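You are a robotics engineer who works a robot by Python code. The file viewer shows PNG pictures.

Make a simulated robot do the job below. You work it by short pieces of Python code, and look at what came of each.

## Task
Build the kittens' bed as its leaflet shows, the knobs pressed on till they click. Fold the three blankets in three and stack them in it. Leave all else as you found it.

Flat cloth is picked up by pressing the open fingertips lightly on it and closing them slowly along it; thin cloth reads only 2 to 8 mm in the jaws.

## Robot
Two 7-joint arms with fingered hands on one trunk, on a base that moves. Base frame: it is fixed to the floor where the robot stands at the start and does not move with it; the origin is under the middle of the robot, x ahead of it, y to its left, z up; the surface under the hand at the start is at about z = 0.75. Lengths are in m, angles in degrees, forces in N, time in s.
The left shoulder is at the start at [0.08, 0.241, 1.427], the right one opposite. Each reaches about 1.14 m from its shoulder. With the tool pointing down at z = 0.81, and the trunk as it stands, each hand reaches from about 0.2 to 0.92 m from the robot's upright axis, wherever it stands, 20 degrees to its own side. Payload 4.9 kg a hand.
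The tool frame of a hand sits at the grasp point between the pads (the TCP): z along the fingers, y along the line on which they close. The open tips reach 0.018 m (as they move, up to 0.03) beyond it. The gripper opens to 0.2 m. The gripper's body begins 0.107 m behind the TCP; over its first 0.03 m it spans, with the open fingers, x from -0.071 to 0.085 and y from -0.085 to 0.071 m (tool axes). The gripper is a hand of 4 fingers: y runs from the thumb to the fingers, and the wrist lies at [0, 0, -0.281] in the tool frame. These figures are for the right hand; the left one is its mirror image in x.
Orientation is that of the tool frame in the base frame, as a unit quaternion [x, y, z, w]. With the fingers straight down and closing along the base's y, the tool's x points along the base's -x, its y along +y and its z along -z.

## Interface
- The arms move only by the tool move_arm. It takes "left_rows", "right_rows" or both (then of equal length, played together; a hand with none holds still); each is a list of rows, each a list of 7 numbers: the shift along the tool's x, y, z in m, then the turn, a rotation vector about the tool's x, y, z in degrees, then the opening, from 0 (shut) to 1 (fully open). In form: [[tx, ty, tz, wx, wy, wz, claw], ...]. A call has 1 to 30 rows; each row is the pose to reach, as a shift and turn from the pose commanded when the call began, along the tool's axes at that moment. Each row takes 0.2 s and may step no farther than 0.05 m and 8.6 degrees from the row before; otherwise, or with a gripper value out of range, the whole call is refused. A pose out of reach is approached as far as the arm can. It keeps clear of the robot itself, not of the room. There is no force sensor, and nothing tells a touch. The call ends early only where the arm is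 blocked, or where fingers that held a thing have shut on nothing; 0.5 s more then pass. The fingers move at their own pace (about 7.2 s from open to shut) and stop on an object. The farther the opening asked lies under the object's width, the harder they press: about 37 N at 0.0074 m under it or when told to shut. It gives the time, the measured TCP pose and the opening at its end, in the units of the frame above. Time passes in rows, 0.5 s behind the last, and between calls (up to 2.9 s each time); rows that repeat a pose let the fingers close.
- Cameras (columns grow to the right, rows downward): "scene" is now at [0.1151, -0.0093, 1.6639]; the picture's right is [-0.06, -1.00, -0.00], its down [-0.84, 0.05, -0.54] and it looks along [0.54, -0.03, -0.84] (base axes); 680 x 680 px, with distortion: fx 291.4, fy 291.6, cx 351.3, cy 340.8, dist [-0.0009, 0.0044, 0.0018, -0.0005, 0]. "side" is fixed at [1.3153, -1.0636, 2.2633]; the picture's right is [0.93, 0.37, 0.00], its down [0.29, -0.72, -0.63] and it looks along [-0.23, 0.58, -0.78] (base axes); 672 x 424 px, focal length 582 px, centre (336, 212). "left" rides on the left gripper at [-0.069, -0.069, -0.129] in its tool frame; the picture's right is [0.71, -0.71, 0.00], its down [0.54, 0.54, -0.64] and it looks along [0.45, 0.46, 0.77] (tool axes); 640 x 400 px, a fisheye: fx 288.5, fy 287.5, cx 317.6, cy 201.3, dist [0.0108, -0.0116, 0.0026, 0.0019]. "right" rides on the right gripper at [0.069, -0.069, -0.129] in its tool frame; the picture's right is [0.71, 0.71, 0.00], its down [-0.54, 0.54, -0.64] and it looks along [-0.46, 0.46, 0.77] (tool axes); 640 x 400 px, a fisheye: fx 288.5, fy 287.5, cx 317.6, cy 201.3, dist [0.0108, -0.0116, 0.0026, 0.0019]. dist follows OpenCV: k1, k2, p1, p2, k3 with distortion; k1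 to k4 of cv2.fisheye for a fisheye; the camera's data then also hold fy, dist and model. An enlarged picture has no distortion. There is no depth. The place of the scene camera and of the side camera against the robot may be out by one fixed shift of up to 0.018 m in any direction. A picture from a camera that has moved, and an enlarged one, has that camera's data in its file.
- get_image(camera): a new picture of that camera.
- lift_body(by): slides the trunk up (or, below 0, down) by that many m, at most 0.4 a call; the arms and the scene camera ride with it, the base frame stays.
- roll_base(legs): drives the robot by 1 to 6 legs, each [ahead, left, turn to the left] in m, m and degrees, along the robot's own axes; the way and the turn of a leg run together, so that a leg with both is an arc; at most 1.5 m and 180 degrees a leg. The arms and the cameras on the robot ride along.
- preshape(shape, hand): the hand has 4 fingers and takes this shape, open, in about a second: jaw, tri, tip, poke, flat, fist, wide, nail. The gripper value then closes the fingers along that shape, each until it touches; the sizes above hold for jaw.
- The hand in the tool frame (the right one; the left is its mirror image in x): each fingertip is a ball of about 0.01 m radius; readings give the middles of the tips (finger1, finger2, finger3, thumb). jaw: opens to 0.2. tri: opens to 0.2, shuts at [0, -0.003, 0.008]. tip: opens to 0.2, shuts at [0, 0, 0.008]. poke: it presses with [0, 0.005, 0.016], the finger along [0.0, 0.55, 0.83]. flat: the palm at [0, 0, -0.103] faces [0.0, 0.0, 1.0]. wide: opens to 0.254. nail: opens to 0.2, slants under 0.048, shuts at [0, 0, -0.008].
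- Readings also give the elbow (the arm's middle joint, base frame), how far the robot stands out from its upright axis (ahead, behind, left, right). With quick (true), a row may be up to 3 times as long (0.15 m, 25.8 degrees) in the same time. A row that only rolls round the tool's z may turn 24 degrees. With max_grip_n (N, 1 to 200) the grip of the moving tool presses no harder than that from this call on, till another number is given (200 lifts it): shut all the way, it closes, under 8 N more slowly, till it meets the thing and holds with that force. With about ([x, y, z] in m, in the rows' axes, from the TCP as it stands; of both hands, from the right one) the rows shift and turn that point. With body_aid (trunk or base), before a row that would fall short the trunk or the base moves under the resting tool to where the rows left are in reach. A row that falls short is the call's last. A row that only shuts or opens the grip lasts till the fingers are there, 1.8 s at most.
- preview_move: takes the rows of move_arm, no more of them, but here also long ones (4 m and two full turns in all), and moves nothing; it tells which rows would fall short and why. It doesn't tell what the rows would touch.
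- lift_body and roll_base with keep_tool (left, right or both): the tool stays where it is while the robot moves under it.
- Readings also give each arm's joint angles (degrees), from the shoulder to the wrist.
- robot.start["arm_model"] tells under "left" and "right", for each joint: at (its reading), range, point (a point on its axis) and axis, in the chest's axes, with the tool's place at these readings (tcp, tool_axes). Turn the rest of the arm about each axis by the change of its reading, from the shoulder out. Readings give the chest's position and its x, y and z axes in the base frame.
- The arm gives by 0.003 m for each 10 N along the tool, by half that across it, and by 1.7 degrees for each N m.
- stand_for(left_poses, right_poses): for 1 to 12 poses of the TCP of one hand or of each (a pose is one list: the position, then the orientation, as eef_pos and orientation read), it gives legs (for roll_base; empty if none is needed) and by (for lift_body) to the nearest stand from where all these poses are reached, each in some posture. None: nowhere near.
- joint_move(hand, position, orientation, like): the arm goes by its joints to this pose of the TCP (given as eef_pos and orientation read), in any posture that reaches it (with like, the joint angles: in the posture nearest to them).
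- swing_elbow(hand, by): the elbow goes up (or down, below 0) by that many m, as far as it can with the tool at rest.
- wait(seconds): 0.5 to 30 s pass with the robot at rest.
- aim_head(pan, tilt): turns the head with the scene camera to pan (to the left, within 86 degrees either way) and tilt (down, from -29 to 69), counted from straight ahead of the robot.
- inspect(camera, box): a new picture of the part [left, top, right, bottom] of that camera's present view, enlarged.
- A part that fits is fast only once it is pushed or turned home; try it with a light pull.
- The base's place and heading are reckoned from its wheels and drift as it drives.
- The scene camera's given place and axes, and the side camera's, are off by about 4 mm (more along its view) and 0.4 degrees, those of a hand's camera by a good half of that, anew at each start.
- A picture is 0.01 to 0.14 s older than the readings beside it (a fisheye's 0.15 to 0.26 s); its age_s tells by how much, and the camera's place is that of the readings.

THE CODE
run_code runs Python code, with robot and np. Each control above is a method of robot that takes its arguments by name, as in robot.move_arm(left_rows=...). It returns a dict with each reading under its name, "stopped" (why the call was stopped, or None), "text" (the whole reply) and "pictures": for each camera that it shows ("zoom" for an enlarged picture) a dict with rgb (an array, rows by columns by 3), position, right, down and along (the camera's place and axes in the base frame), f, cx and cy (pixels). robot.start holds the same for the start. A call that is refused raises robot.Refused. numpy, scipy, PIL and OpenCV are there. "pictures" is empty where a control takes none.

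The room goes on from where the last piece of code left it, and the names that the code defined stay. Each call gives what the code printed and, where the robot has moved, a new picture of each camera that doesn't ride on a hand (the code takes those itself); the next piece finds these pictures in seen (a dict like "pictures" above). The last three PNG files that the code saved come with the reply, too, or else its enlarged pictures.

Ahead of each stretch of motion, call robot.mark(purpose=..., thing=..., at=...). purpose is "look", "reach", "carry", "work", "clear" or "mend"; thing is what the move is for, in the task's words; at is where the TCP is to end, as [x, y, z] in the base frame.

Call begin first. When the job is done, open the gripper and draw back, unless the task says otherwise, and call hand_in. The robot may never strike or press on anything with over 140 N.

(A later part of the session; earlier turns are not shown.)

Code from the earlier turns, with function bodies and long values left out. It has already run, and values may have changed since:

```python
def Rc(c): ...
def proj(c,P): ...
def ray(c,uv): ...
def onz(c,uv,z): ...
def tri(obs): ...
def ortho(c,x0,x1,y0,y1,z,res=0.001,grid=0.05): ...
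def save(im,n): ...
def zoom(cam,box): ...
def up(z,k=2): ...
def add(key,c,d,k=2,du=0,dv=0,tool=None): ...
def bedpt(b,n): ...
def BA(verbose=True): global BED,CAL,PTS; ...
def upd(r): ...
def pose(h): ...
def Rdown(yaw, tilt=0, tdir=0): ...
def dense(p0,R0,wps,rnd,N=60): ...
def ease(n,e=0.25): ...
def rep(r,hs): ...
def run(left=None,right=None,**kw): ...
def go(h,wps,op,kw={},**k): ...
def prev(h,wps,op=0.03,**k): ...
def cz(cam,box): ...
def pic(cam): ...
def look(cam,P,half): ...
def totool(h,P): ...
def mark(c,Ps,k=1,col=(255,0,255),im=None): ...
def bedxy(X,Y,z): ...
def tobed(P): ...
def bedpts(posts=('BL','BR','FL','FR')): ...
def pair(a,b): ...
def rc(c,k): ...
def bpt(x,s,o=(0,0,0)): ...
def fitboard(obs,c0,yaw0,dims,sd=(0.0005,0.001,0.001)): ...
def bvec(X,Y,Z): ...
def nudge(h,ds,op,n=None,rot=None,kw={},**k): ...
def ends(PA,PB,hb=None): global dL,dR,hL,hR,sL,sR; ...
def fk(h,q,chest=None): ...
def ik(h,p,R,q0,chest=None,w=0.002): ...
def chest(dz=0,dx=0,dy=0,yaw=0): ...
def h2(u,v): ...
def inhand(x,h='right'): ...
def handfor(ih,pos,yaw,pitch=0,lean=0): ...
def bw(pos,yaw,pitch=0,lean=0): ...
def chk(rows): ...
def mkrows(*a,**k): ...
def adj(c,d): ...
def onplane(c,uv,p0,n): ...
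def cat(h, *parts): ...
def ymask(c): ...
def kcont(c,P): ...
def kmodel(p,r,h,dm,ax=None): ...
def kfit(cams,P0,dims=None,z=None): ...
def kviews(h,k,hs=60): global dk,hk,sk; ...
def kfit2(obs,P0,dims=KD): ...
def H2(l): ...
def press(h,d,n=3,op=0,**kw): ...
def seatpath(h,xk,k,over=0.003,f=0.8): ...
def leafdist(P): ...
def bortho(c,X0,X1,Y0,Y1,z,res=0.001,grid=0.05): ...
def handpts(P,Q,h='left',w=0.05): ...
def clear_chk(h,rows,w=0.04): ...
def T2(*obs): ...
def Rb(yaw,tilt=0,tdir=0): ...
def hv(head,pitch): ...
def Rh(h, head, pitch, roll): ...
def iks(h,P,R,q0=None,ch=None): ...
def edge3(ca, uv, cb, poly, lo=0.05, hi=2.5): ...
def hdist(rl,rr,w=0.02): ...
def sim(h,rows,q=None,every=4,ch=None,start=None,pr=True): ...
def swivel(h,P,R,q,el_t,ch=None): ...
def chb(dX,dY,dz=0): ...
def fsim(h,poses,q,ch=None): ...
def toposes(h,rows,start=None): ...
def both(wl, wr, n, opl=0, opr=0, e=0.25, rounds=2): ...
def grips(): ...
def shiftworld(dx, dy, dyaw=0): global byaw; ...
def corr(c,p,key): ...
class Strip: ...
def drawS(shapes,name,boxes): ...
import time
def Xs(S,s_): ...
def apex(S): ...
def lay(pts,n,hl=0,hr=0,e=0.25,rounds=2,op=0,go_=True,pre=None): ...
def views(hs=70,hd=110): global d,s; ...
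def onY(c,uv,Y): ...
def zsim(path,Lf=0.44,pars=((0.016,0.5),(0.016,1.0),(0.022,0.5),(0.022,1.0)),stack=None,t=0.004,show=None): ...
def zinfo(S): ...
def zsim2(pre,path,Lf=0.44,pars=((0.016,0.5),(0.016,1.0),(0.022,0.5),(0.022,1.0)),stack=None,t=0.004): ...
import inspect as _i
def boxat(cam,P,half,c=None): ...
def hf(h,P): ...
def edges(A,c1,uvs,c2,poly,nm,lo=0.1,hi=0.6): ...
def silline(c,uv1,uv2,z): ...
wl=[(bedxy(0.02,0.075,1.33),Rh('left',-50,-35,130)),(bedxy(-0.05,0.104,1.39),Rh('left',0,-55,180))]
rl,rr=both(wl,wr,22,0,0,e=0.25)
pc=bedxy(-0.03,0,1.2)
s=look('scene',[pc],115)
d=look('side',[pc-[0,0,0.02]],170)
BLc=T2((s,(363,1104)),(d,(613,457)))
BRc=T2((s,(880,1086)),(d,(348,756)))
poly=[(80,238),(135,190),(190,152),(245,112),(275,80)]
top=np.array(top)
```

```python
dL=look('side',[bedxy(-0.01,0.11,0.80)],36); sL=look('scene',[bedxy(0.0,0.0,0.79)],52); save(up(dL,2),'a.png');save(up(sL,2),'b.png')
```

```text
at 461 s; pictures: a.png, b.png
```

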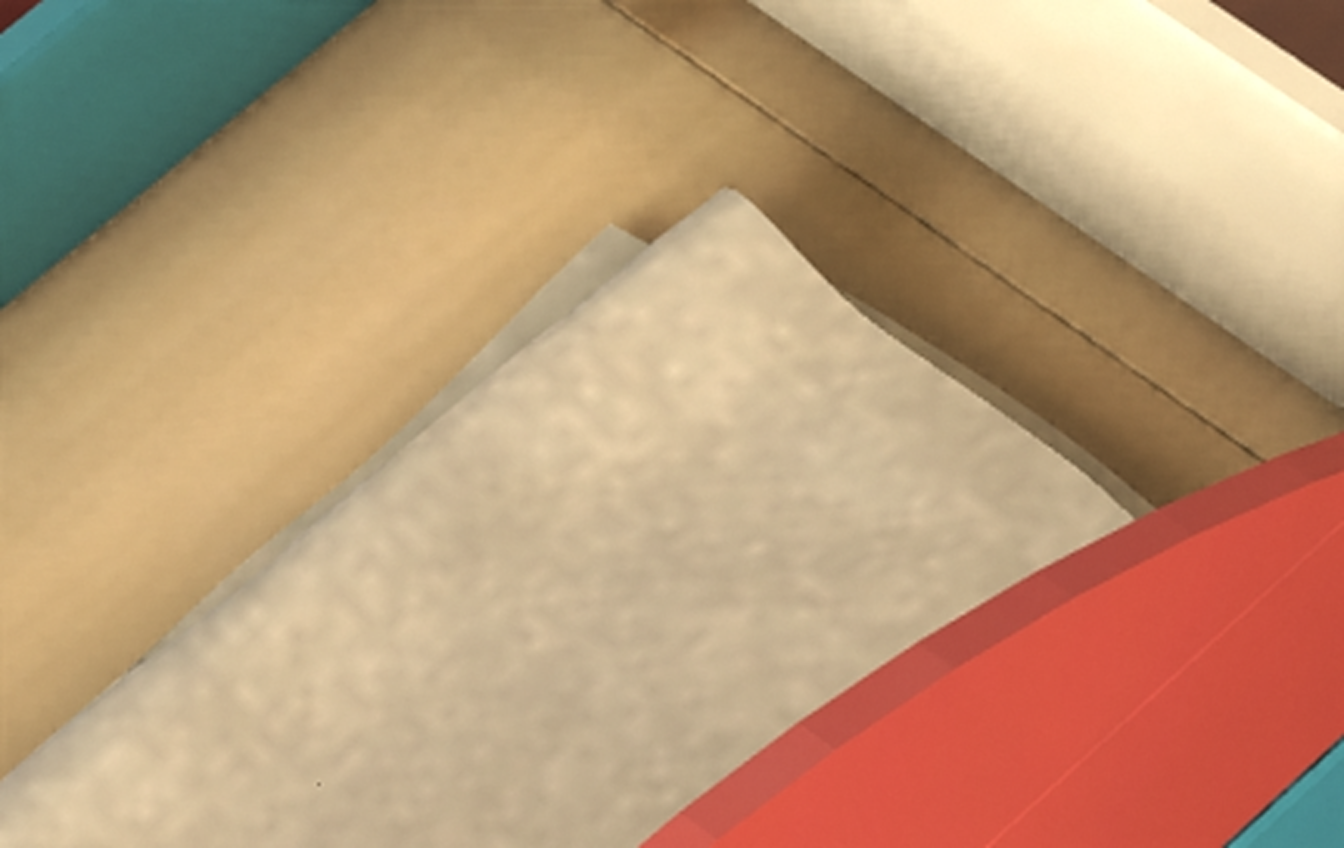

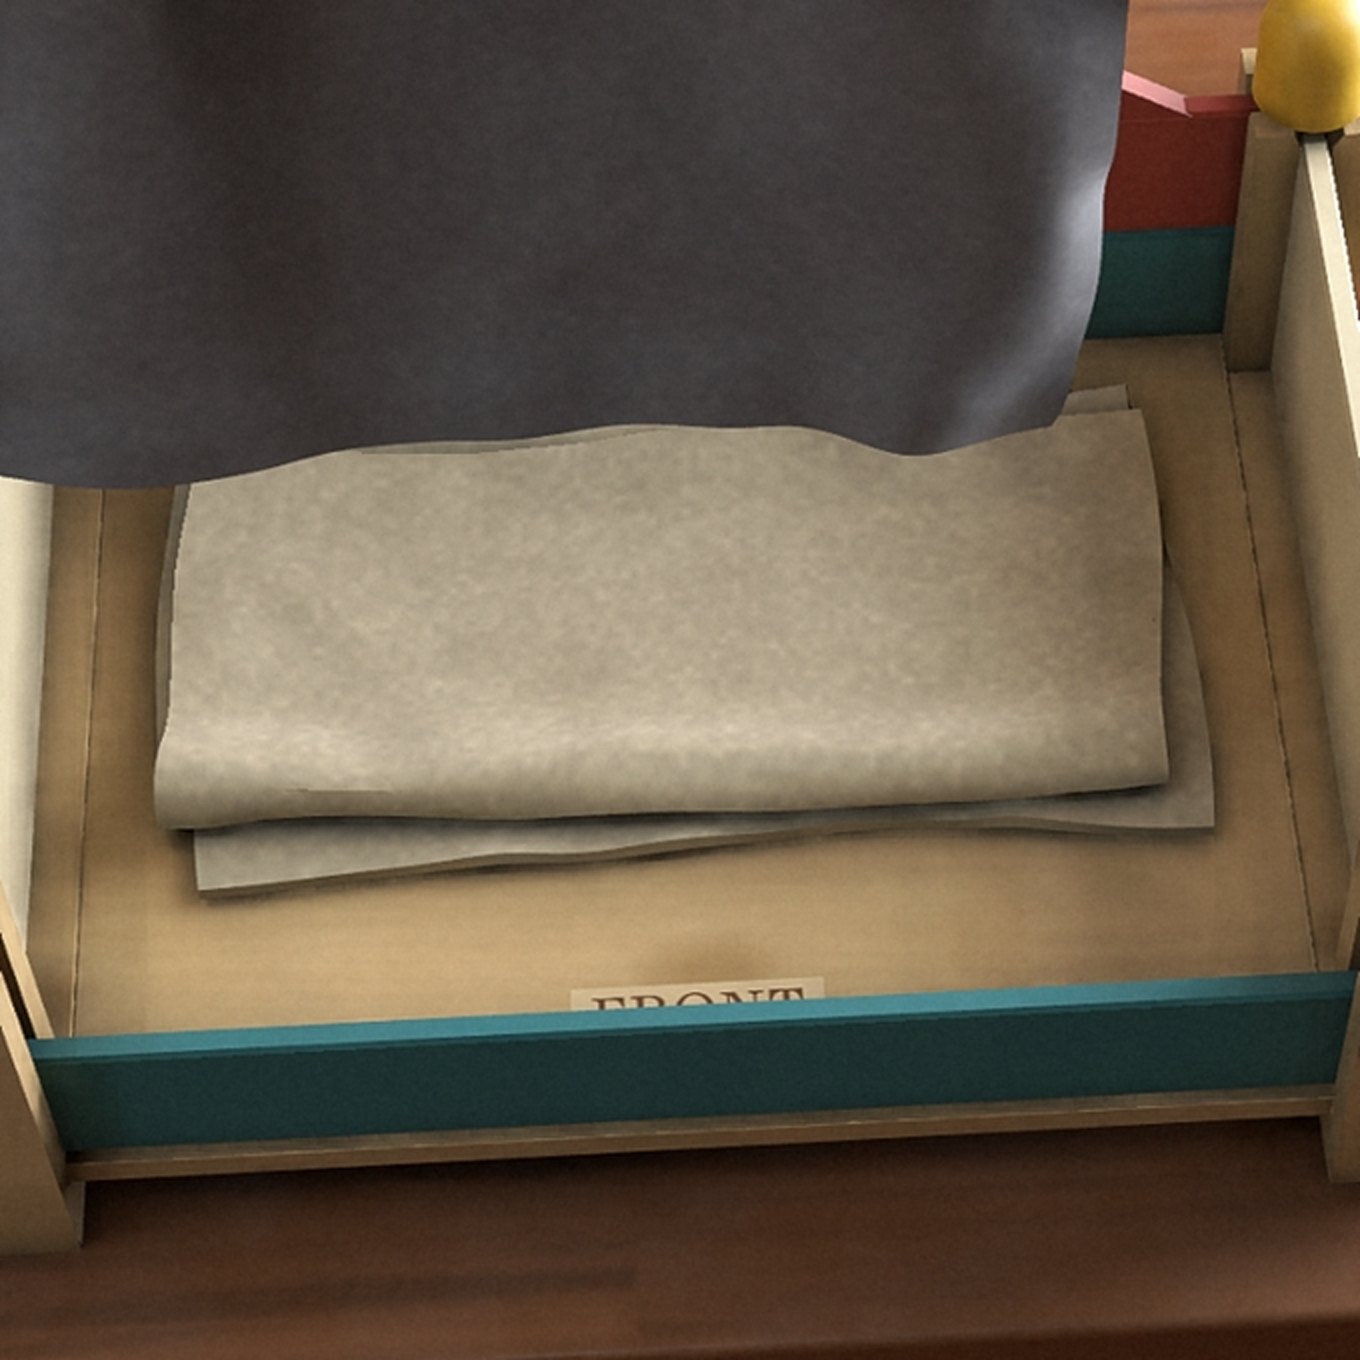

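```python
for uv in [(728,188),(760,208),(830,282),(900,345),(1000,415),(1090,480),(1132,517)]:
    edge3(dL,uv,sL,[(160,825),(153,790),(158,750),(170,700),(172,600),(187,485)],1.5,2.6)
T2((dL,(612,225)),(sL,(200,890)))
CREAM=[(-0.058,0.09,0.76,0.782,0.001),(-0.048,-0.005,0.76,0.804,0.011),(-0.03,0.03,0.76,0.798,0.011),(-0.03,0.09,0.76,0.792,0.005),(0.045,0.093,0.76,0.800,0.01)]
def zs3(path,Lf,boxes,pars=((0.016,0.5),(0.016,1.0),(0.022,0.5),(0.022,1.0)),t=0.004,show=None):
    sh=[]
    for k,(c_,mu) in enumerate(pars):
        S=Strip(Lf,path[0][:2],path[0][2],c_,mu,t=t);S.boxes+=boxes;log=[]
        for X,z,pt in path[1:]:
            S.goto((X,z),pt,0.002);log.append('%.3f'%S.x[-1,0])
            if show==k: sh.append(np.vstack([S.P,S.x]))
        print(c_,mu,zinfo(S),log[:5])
        if show is None: sh.append(np.vstack([S.P,S.x]))
    drawS(sh,'a.png',S.boxes)
# path of the mean grip, 0.44 free
pathG=[(-0.08,1.25,-55),(-0.08,1.239,-55),(-0.02,1.229,-55),(0.008,1.206,-55),(0.088,1.113,-65),(0.082,1.08,-68),(-0.072,0.973,-78),(-0.075,0.943,-80),(-0.06,0.918,-82),(0.01,0.882,-85),(0.058,0.837,-86)]
t0=time.time();zs3(pathG,0.44,CREAM);print(time.time()-t0)
```

```text
[-0.042  0.149  0.795] 0.3
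[-0.036  0.15   0.793] 0.3
[-0.027  0.153  0.777] 0.3
[-0.017  0.155  0.765] 0.3
[0.018 0.15  0.78 ] 0.3
[0.037 0.15  0.778] 0.2
[0.045 0.151 0.772] 0.4
[[-0.0611  0.1375  0.7828]] [array([ 3., -4.]), array([ 2., -0.])]
0.016 0.5 end -0.064 | fold1 s 0.155 X 0.077 | fold2 s 0.305 X -0.059 | top 0.819 ['-0.079', '-0.051', '-0.058', '-0.062', '-0.062']
0.016 1.0 end -0.060 | fold1 s 0.155 X 0.083 | fold2 s 0.310 X -0.055 | top 0.820 ['-0.079', '-0.051', '-0.058', '-0.059', '-0.059']
0.022 0.5 end -0.067 | fold1 s 0.155 X 0.072 | fold2 s 0.300 X -0.059 | top 0.826 ['-0.079', '-0.051', '-0.061', '-0.066', '-0.066']
0.022 1.0 end -0.065 | fold1 s 0.155 X 0.079 | fold2 s 0.305 X -0.056 | top 0.827 ['-0.079', '-0.051', '-0.060', '-0.064', '-0.064']
12.6371910572052
at 461 s; pictures: a.png
```

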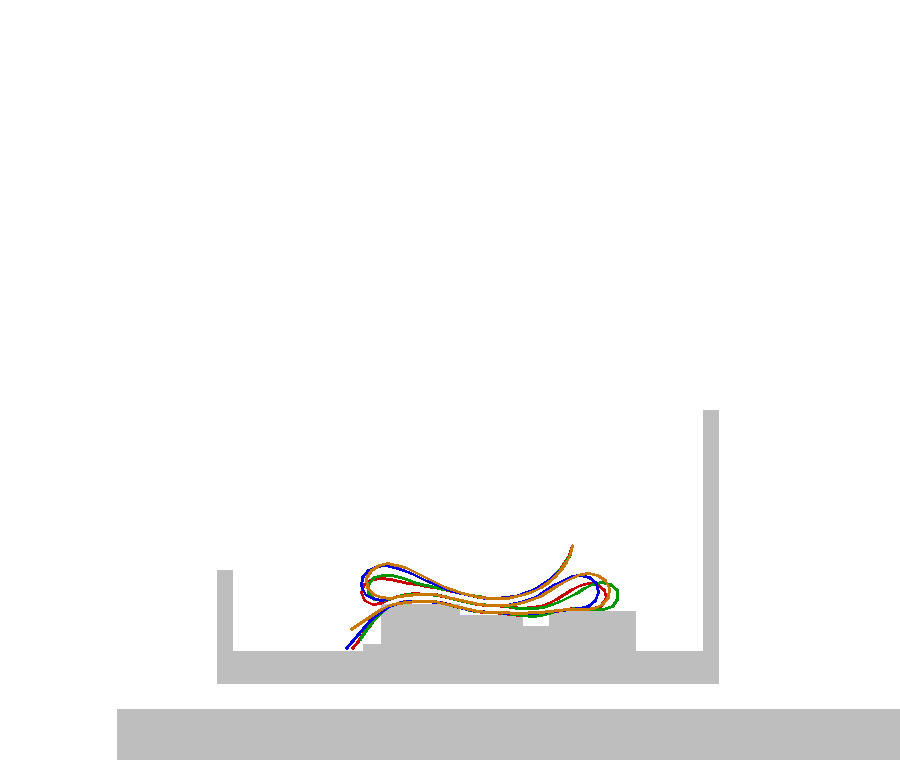

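```python
def td(path,Lf,boxes,pars=((0.016,0.6),(0.022,0.6),(0.019,1.2)),dzs=(-0.005,0,0.005),t=0.004):
    for dz in dzs:
        o=[]
        for c_,mu in pars:
            S=Strip(Lf,(path[0][0],path[0][1]+dz),path[0][2],c_,mu,t=t);S.boxes+=boxes
            for X,z,pt in path[1:]: S.goto((X,z+dz),pt,0.002)
            o.append('%.3f/%.3f%s'%(S.x[-1,0],S.x[-1,1],'' if S.x[-1,0]<S.x[-8,0] else ' ROLL'))
        print('  ',dz,o)
for pa in ([(-0.07,1.25,-55),(-0.07,1.242,-55),(0.0,1.236,-55),(0.025,1.21,-55),(0.09,1.13,-62)],
           [(-0.06,1.25,-55),(-0.06,1.246,-55),(0.0,1.238,-55),(0.025,1.21,-55),(0.09,1.13,-62)],
           [(-0.07,1.25,-55),(-0.07,1.240,-55),(0.02,1.232,-55),(0.04,1.205,-55),(0.09,1.13,-62)]):
    print(pa);td(pa,0.44,CREAM)
```

```text
[(-0.07, 1.25, -55), (-0.07, 1.242, -55), (0.0, 1.236, -55), (0.025, 1.21, -55), (0.09, 1.13, -62)]
   -0.005 ['-0.052/0.802', '-0.053/0.803', '-0.053/0.802']
   0 ['-0.046/0.805', '-0.047/0.805', '-0.047/0.804']
   0.005 ['-0.036/0.806', '-0.038/0.806', '-0.039/0.806']
[(-0.06, 1.25, -55), (-0.06, 1.246, -55), (0.0, 1.238, -55), (0.025, 1.21, -55), (0.09, 1.13, -62)]
   -0.005 ['-0.050/0.803', '-0.051/0.804', '-0.051/0.803']
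   0 ['-0.043/0.805', '-0.044/0.805', '-0.045/0.805']
   0.005 ['-0.027/0.806', '-0.025/0.807', '-0.026/0.807']
[(-0.07, 1.25, -55), (-0.07, 1.24, -55), (0.02, 1.232, -55), (0.04, 1.205, -55), (0.09, 1.13, -62)]
   -0.005 ['-0.049/0.803', '-0.050/0.804', '-0.051/0.803']
   0 ['-0.039/0.806', '-0.043/0.806', '-0.045/0.805']
   0.005 ['-0.025/0.807', '-0.029/0.807', '-0.031/0.806']
at 461 s; pictures: none, as the robot has not moved
```

```python
pathG=[(-0.07,1.25,-55),(-0.07,1.241,-55),(0.0,1.235,-55),(0.025,1.209,-55),(0.096,1.115,-65),(0.09,1.082,-68),(-0.064,0.975,-78),(-0.067,0.945,-80),(-0.052,0.92,-82),(0.016,0.886,-85),(0.06,0.846,-84)]
zs3(pathG,0.44,CREAM)
```

```text
0.016 0.5 end -0.047 | fold1 s 0.150 X 0.100 | fold2 s 0.305 X -0.045 | top 0.824 ['-0.069', '-0.046', '-0.047', '-0.047', '-0.047']
0.016 1.0 end -0.048 | fold1 s 0.160 X 0.107 | fold2 s 0.315 X -0.038 | top 0.824 ['-0.069', '-0.047', '-0.048', '-0.048', '-0.048']
0.022 0.5 end -0.048 | fold1 s 0.150 X 0.094 | fold2 s 0.300 X -0.045 | top 0.829 ['-0.069', '-0.047', '-0.048', '-0.048', '-0.048']
0.022 1.0 end -0.049 | fold1 s 0.150 X 0.095 | fold2 s 0.305 X -0.044 | top 0.829 ['-0.069', '-0.047', '-0.048', '-0.049', '-0.049']
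at 461 s; pictures: a.png
```

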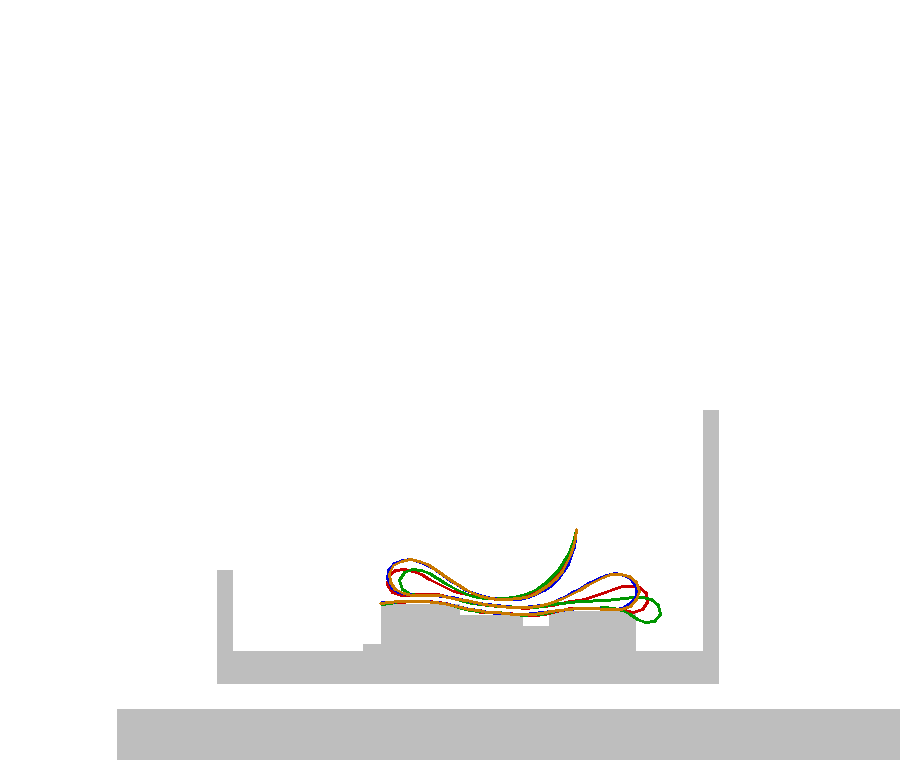

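```python
YL,YR=0.120,-0.098;DL=0.0135
def lay2(pts,n,e=0.25,rounds=2,op=0,go_=True):
    wl=[];wr=[]
    for q in pts:
        X,z,pt=q[:3];ex=q[3] if len(q)>3 else 0;ez=np.sqrt(1-ex*ex)
        wl.append((bedxy(X-DL*ex,YL,z-DL*ez),Rh('left',0,pt,180)));wr.append((bedxy(X+DL*ex,YR,z+DL*ez),Rh('right',0,pt,180)))
    rl,rr=both(wl,wr,n,op,op,e=e,rounds=rounds)
    if go_: r=run(left=rl,right=rr);print(tobed(pose('left')[0]).round(4),tobed(pose('right')[0]).round(4))
    return rl,rr
robot.mark(purpose='carry',thing='gray blanket',at=[float(x) for x in bedxy(-0.075,YL,1.25)])
lay2([(-0.062,1.34,-55),(-0.075,1.265,-55)],12,e=0.4)
s=look('scene',[bedxy(-0.04,0,0.98)],110); d=look('side',[bedxy(-0.04,0,0.86)],90); save(up(s,2),'a.png');save(up(d,2),'b.png')
```

```text
step 0.019 0.1
step 0.018 0.0
hands gap 0.044 tcp dist 0.208 0.22 0.22
left err 0.0 [ 43. 100. -84. 122.  67. -84.  36.] [ 43.  97. -89. 125.  61. -82.  39.]
right err 0.0 [ 42. 102. -82. 121.  70. -84.  36.] [ 42.  99. -87. 124.  65. -83.  40.]
t 463.6 stopped None
left [ 0.3814 -0.2704  1.2518] yaw -156.00 z [ 0.551 -0.15  -0.821] w 0.0 J [44.2, 97.3, -88.7, 125.4, 61.7, -82.3, 39.4] el [0.224, 0.188, 1.503]
right [ 0.3248 -0.4808  1.2782] yaw -54.58 z [ 0.554 -0.15  -0.819] w 0.0 J [41.6, 99.5, -86.6, 124.1, 64.6, -83.6, 40.4] el [-0.035, -0.802, 1.522]
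[[-0.0751  0.1207  1.2518]] [[-0.0743 -0.0972  1.2782]]
at 464 s; pictures: scene, side, a.png, b.png
```

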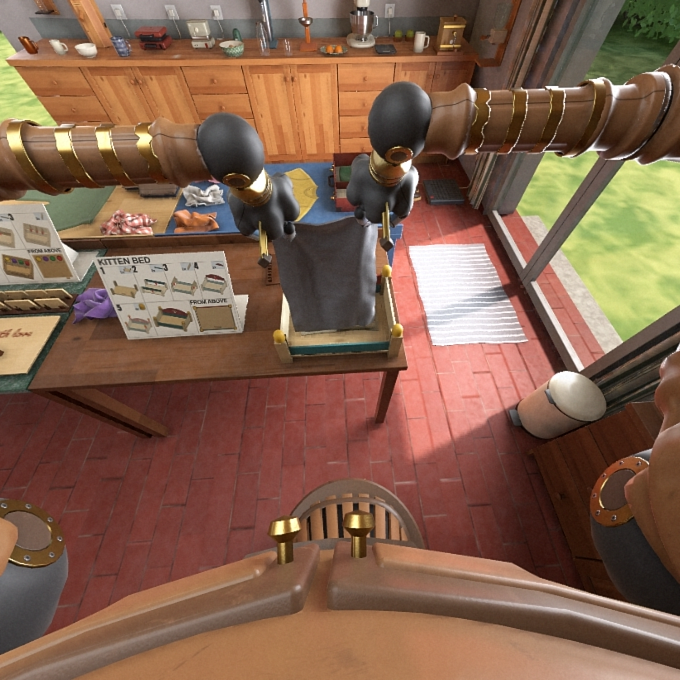

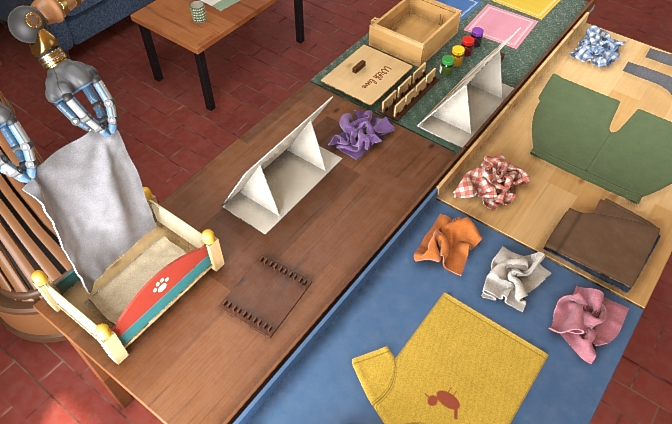

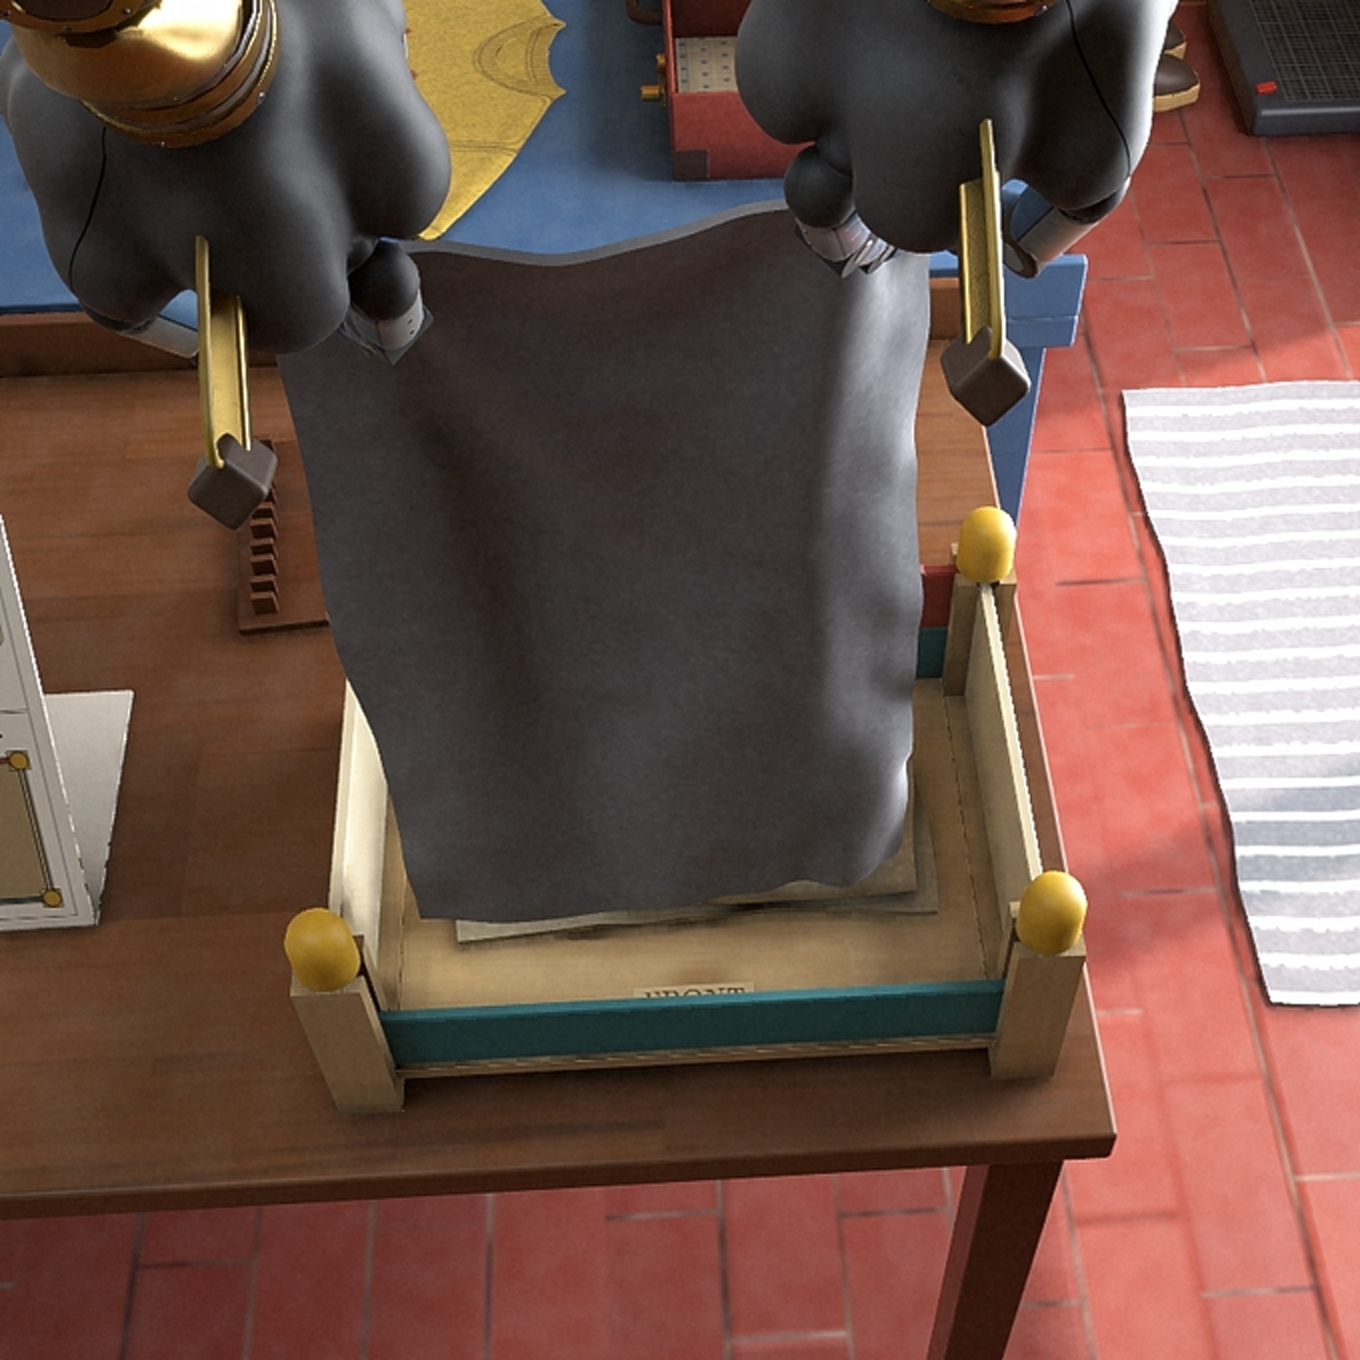

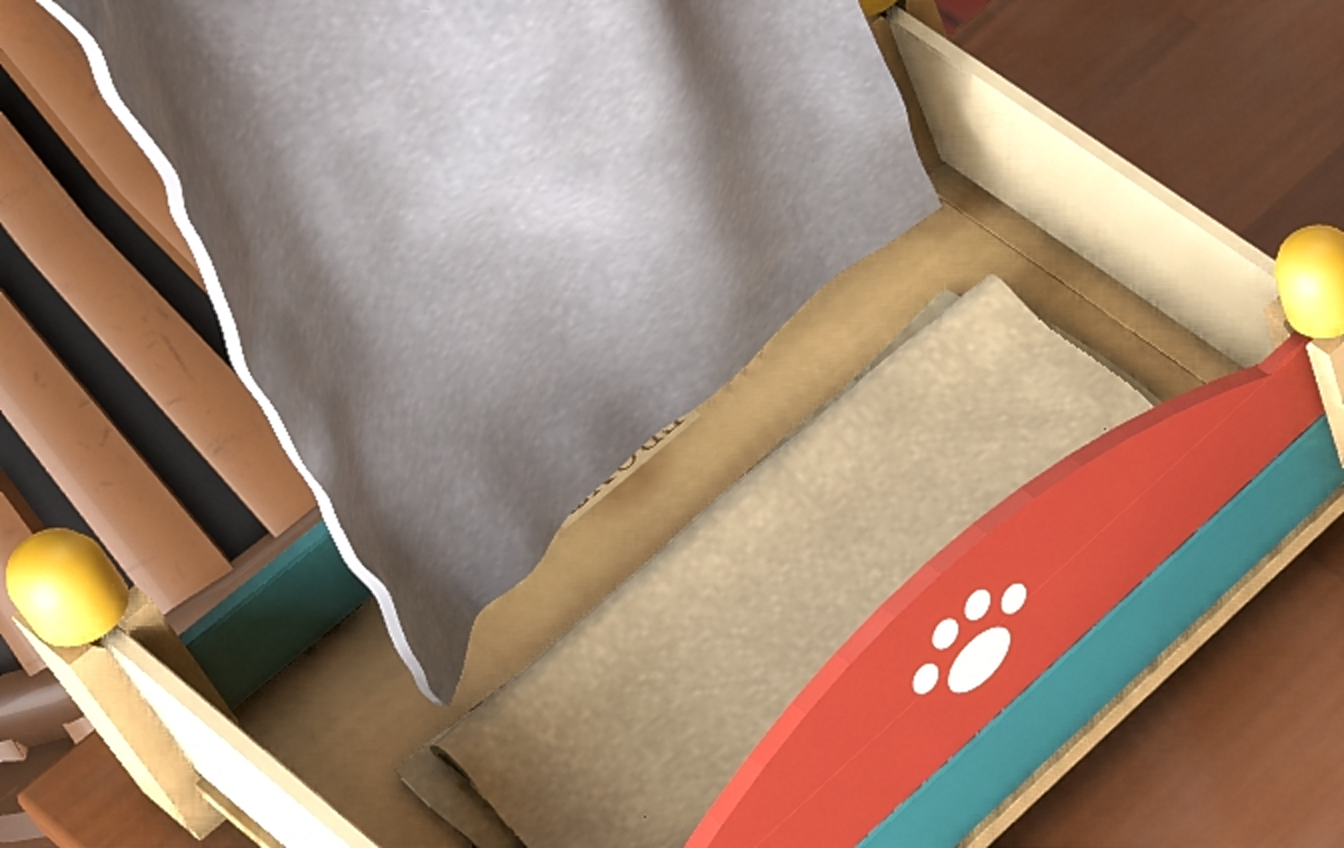

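```python
s=look('scene',[bedxy(-0.04,0,0.82)],60); d=look('side',[bedxy(-0.04,0,0.86)],90); save(up(s,2),'a.png');save(up(d,2),'b.png')
P_=T2((dL,(728,188)),(sL,(156,765)))
```

```text
[[-0.0344  0.1465  0.806 ]] [array([ 6., -7.]), array([4., 0.])]
at 465 s; pictures: a.png, b.png
```

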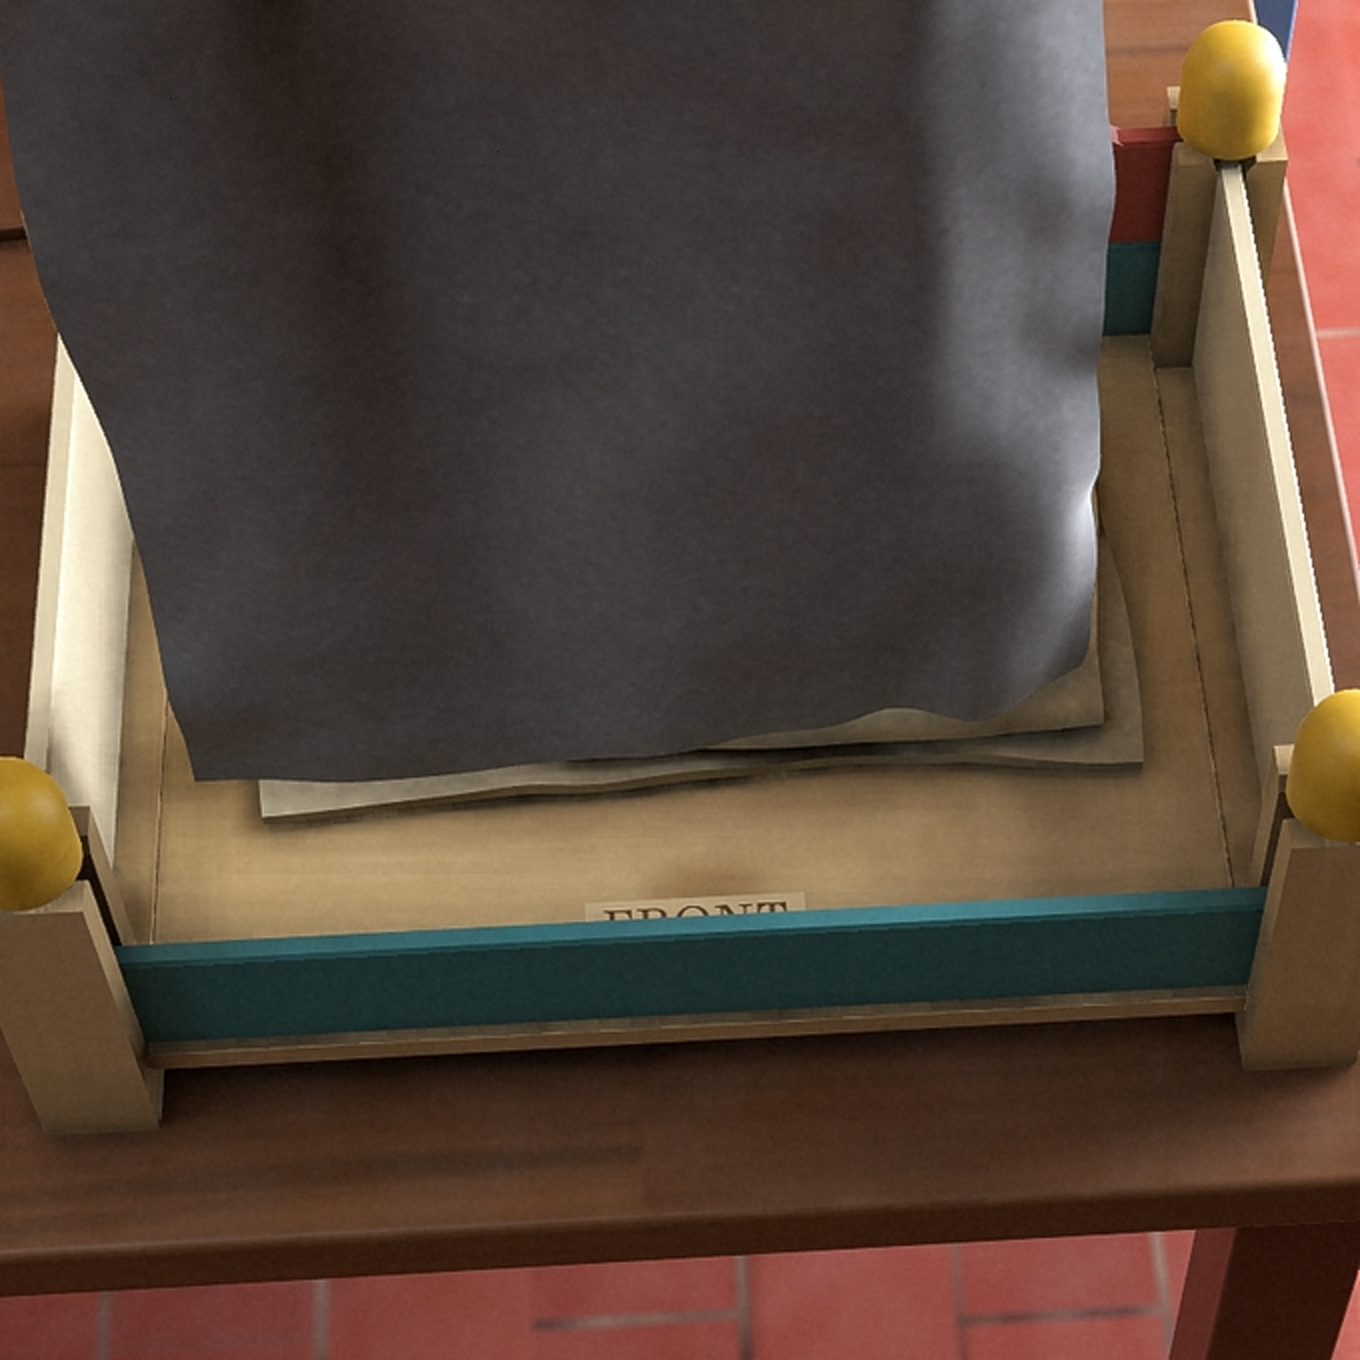

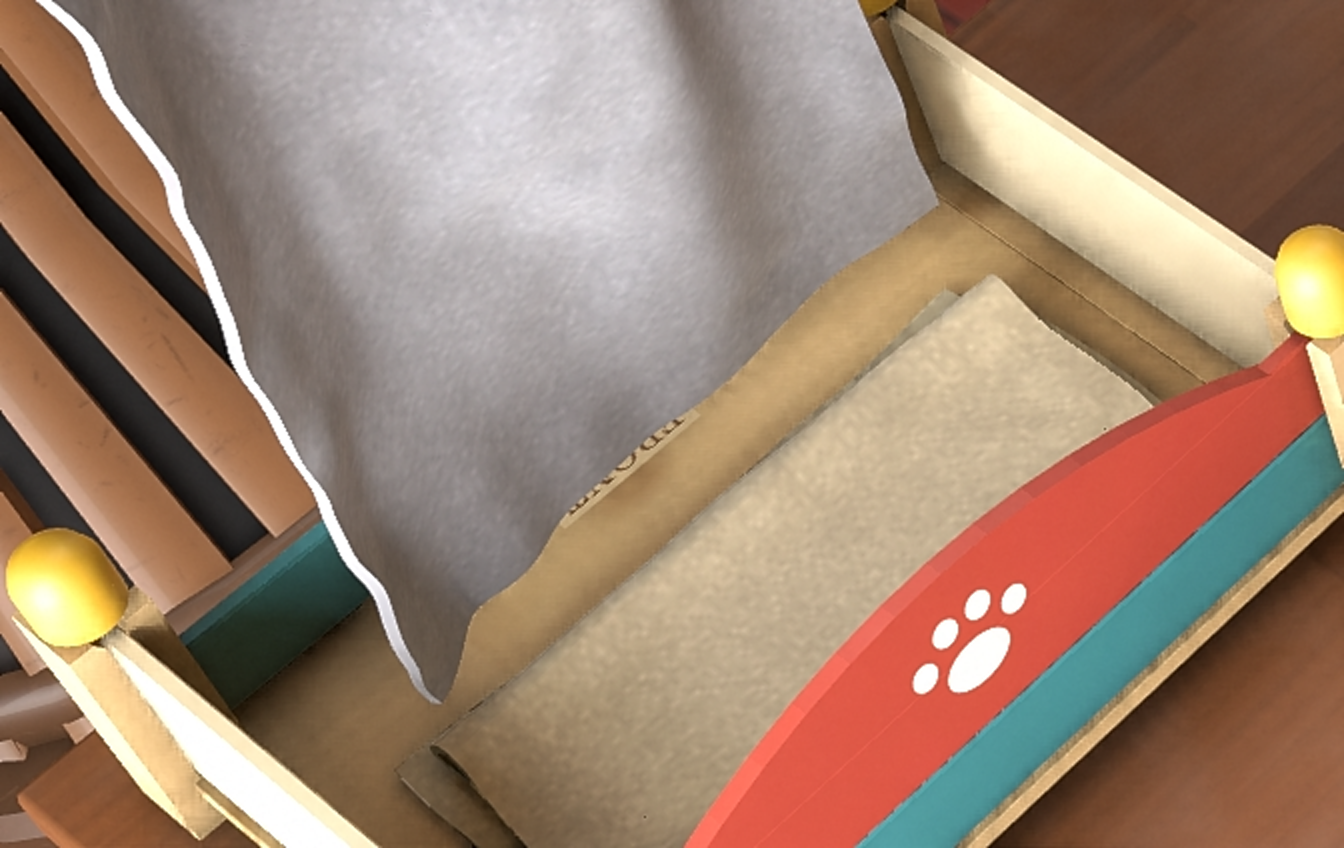

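```python
BLc=T2((s,(196,779)),(d,(939,204)));BRc=T2((s,(1083,665)),(d,(441,703)))
for uv in [(350,782),(500,765),(650,755),(780,733),(890,709),(975,721)]: edge3(s,uv,d,[(939,204),(838,272),(780,325),(730,380),(650,437),(565,515),(535,565),(480,605),(462,660),(441,703)],0.5,1.4)
print('cream right fold');T2((s,(1101,700)),(d,(438,746)));T2((s,(1143,762)),(d,(398,772)))
```

```text
[[-0.07    0.153   0.8186]] [array([2., 0.]), array([ 1., -2.])]
[[-0.0412 -0.1264  0.8174]] [array([-2., -1.]), array([-2.,  0.])]
[-0.075  0.106  0.82 ] 0.5
[-0.071  0.059  0.821] 0.6
[-0.071  0.012  0.821] 0.5
[-0.067 -0.029  0.825] 0.7
[-0.059 -0.064  0.823] 0.2
[-0.062 -0.091  0.819] 0.5
cream right fold
[[-0.0413 -0.1346  0.7974]] [array([ 1., -0.]), array([ 1., -1.])]
[[-0.0558 -0.1483  0.7817]] [array([ 2., -0.]), array([ 1., -2.])]
at 465 s; pictures: none, as the robot has not moved
```

```python
YL,YR=0.117,-0.102
robot.mark(purpose='work',thing='gray blanket',at=[float(x) for x in bedxy(0.04,YL,1.18)])
lay2([(-0.09,1.256,-55),(-0.087,1.246,-55),(-0.005,1.240,-55),(0.02,1.214,-55),(0.04,1.19,-57)],18,e=0.25,rounds=0.6)
views(60,90)
```

```text
step 0.013 0.6
step 0.013 0.6
hands gap 0.06 tcp dist 0.22 0.221 0.221
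left err 0.0 [ 40.  95. -92. 115.  59. -78.  34.] [ 37.  92. -95. 104.  58. -73.  29.]
right err 0.0 [ 40.  97. -90. 115.  62. -79.  34.] [ 36.  93. -94. 104.  61. -74.  29.]
t 468.9 stopped None
left [ 0.4914 -0.3043  1.177 ] yaw -155.52 z [ 0.533 -0.142 -0.834] w 0.0 J [37.6, 91.2, -95.0, 105.8, 57.3, -73.8, 29.2] el [0.246, 0.141, 1.452]
right [ 0.4333 -0.5156  1.2042] yaw -55.30 z [ 0.529 -0.146 -0.836] w 0.0 J [36.4, 93.7, -93.6, 105.4, 60.2, -74.8, 29.7] el [-0.001, -0.78, 1.472]
[[0.0399 0.1169 1.177 ]] [[ 0.0395 -0.1022  1.2042]]
at 470 s; pictures: scene, side, a.png, b.png
```

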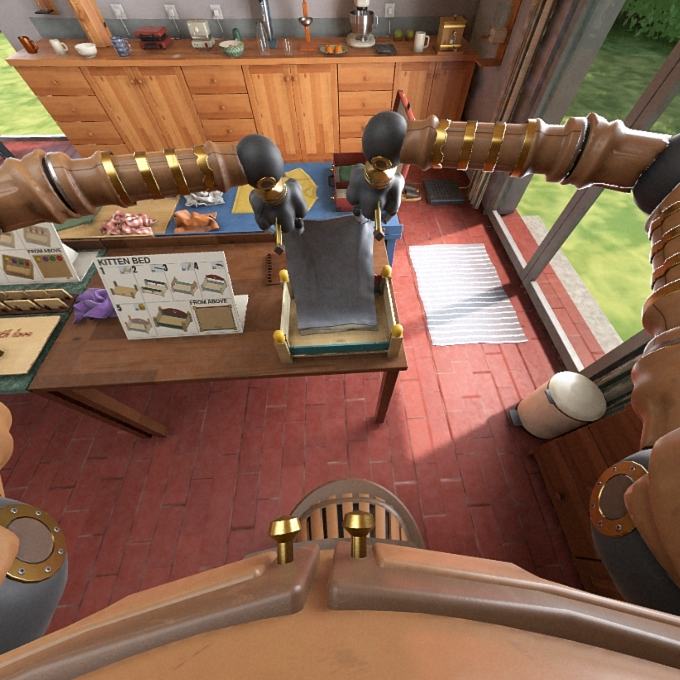

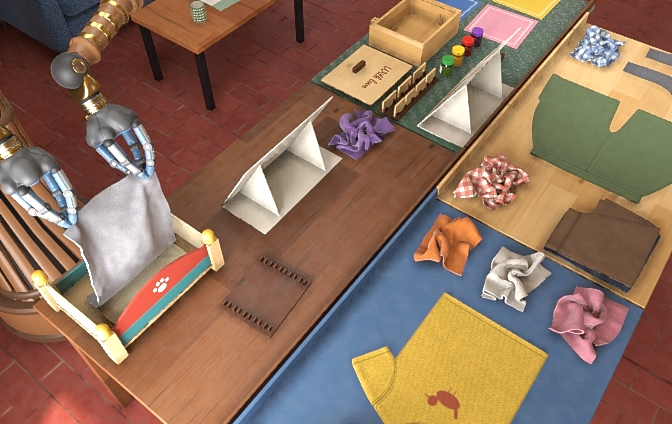

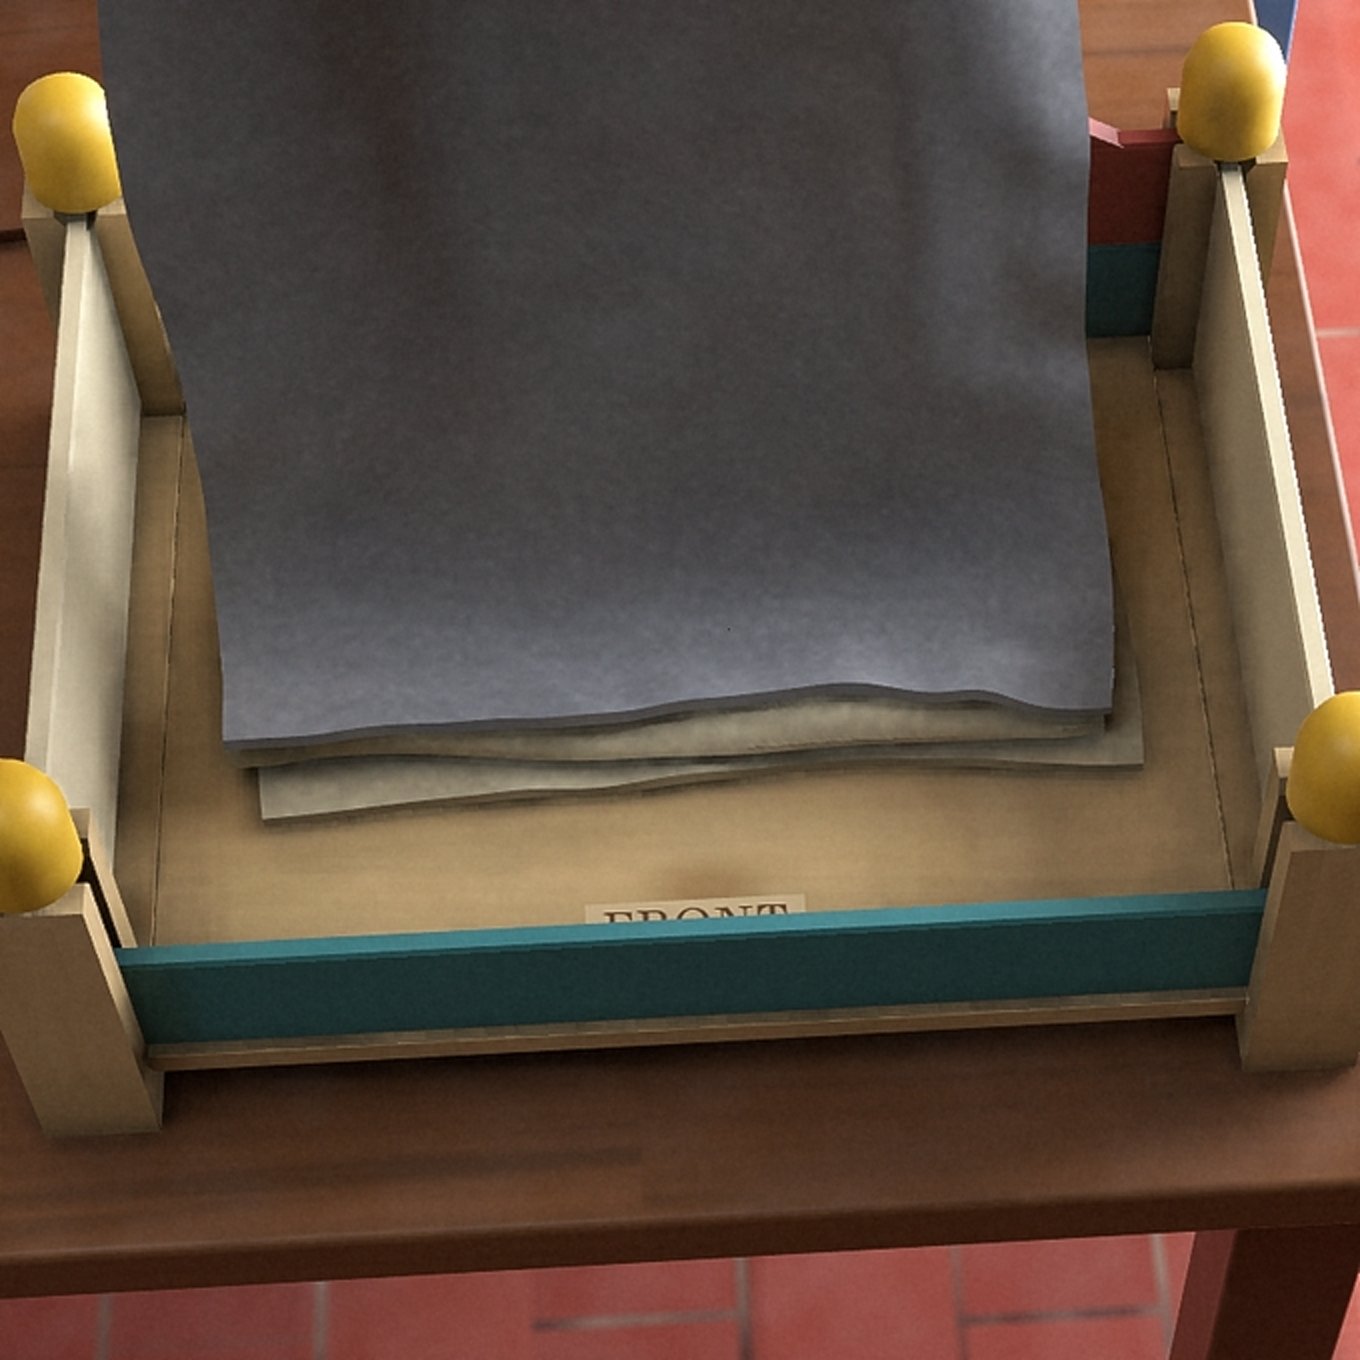

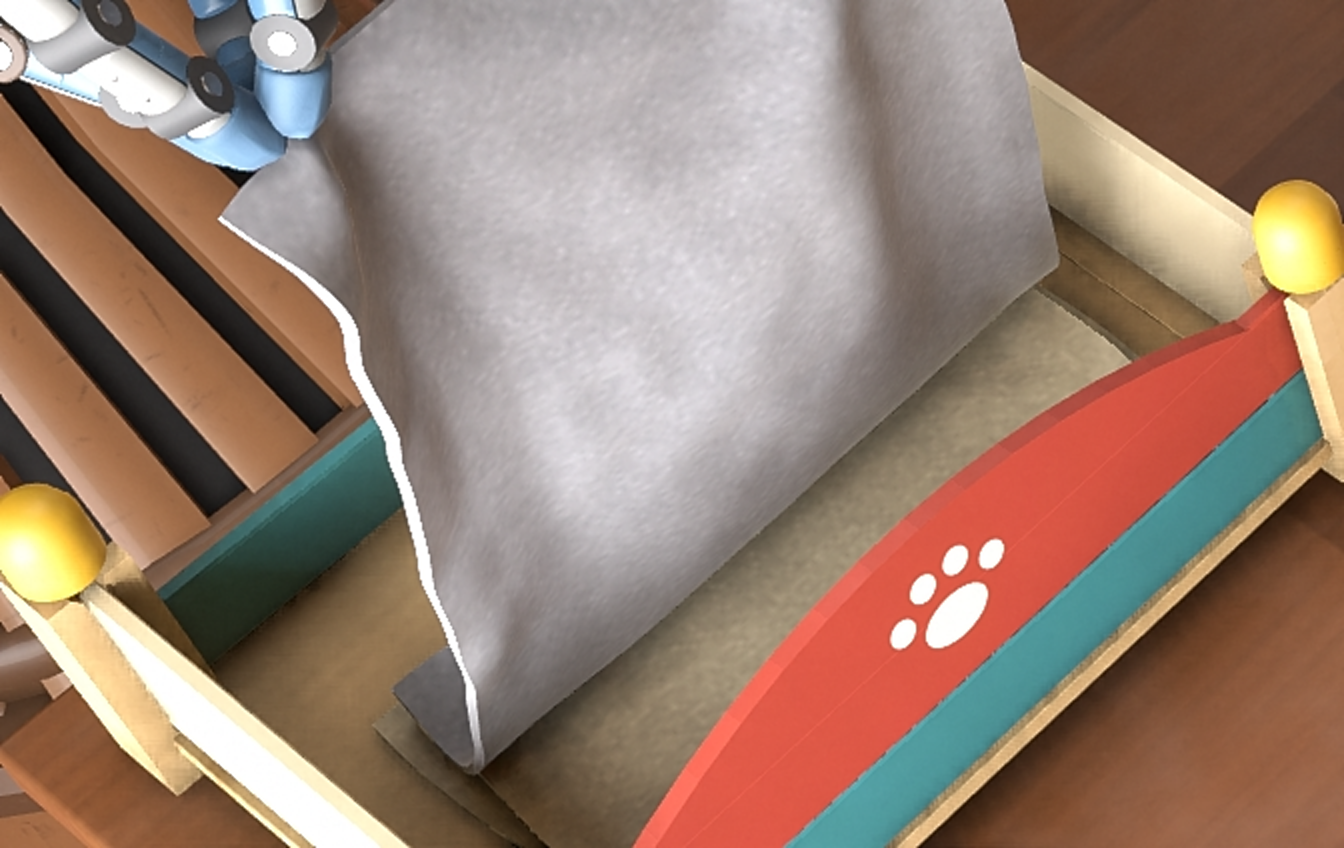

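```python
T2((s,(1110,712)),(d,(394,691)))
robot.mark(purpose='work',thing='gray blanket',at=[float(x) for x in bedxy(-0.066,YL,0.965)])
lay2([(0.09,1.121,-65),(0.084,1.089,-68),(-0.066,0.978,-78)],22,e=0.15,rounds=1)
views(60,90)
```

```text
[[-0.0484 -0.137   0.8016]] [array([ 3., -0.]), array([ 2., -2.])]
step 0.016 1.6
step 0.016 1.6
hands gap 0.061 tcp dist 0.221 0.221 0.221
left err 0.0 [  32.   83. -100.   90.   66.  -71.   19.] [  36.   78. -106.  100.   64.  -73.   25.]
right err 0.0 [ 32.  85. -99.  91.  68. -72.  19.] [  36.   81. -104.  102.   66.  -74.   26.]
t 474.5 stopped None
left [ 0.3885 -0.2764  0.9654] yaw -150.56 z [ 0.198 -0.054 -0.979] w 0.0 J [36.6, 78.9, -106.1, 101.1, 63.8, -72.4, 26.1] el [0.237, 0.132, 1.349]
right [ 0.3303 -0.4872  0.9918] yaw -59.47 z [ 0.199 -0.053 -0.979] w 0.0 J [35.8, 80.3, -104.0, 102.3, 65.5, -74.4, 26.6] el [-0.003, -0.772, 1.36]
[[-0.0667  0.1168  0.9654]] [[-0.0673 -0.1019  0.9918]]
at 475 s; pictures: scene, side, a.png, b.png
```

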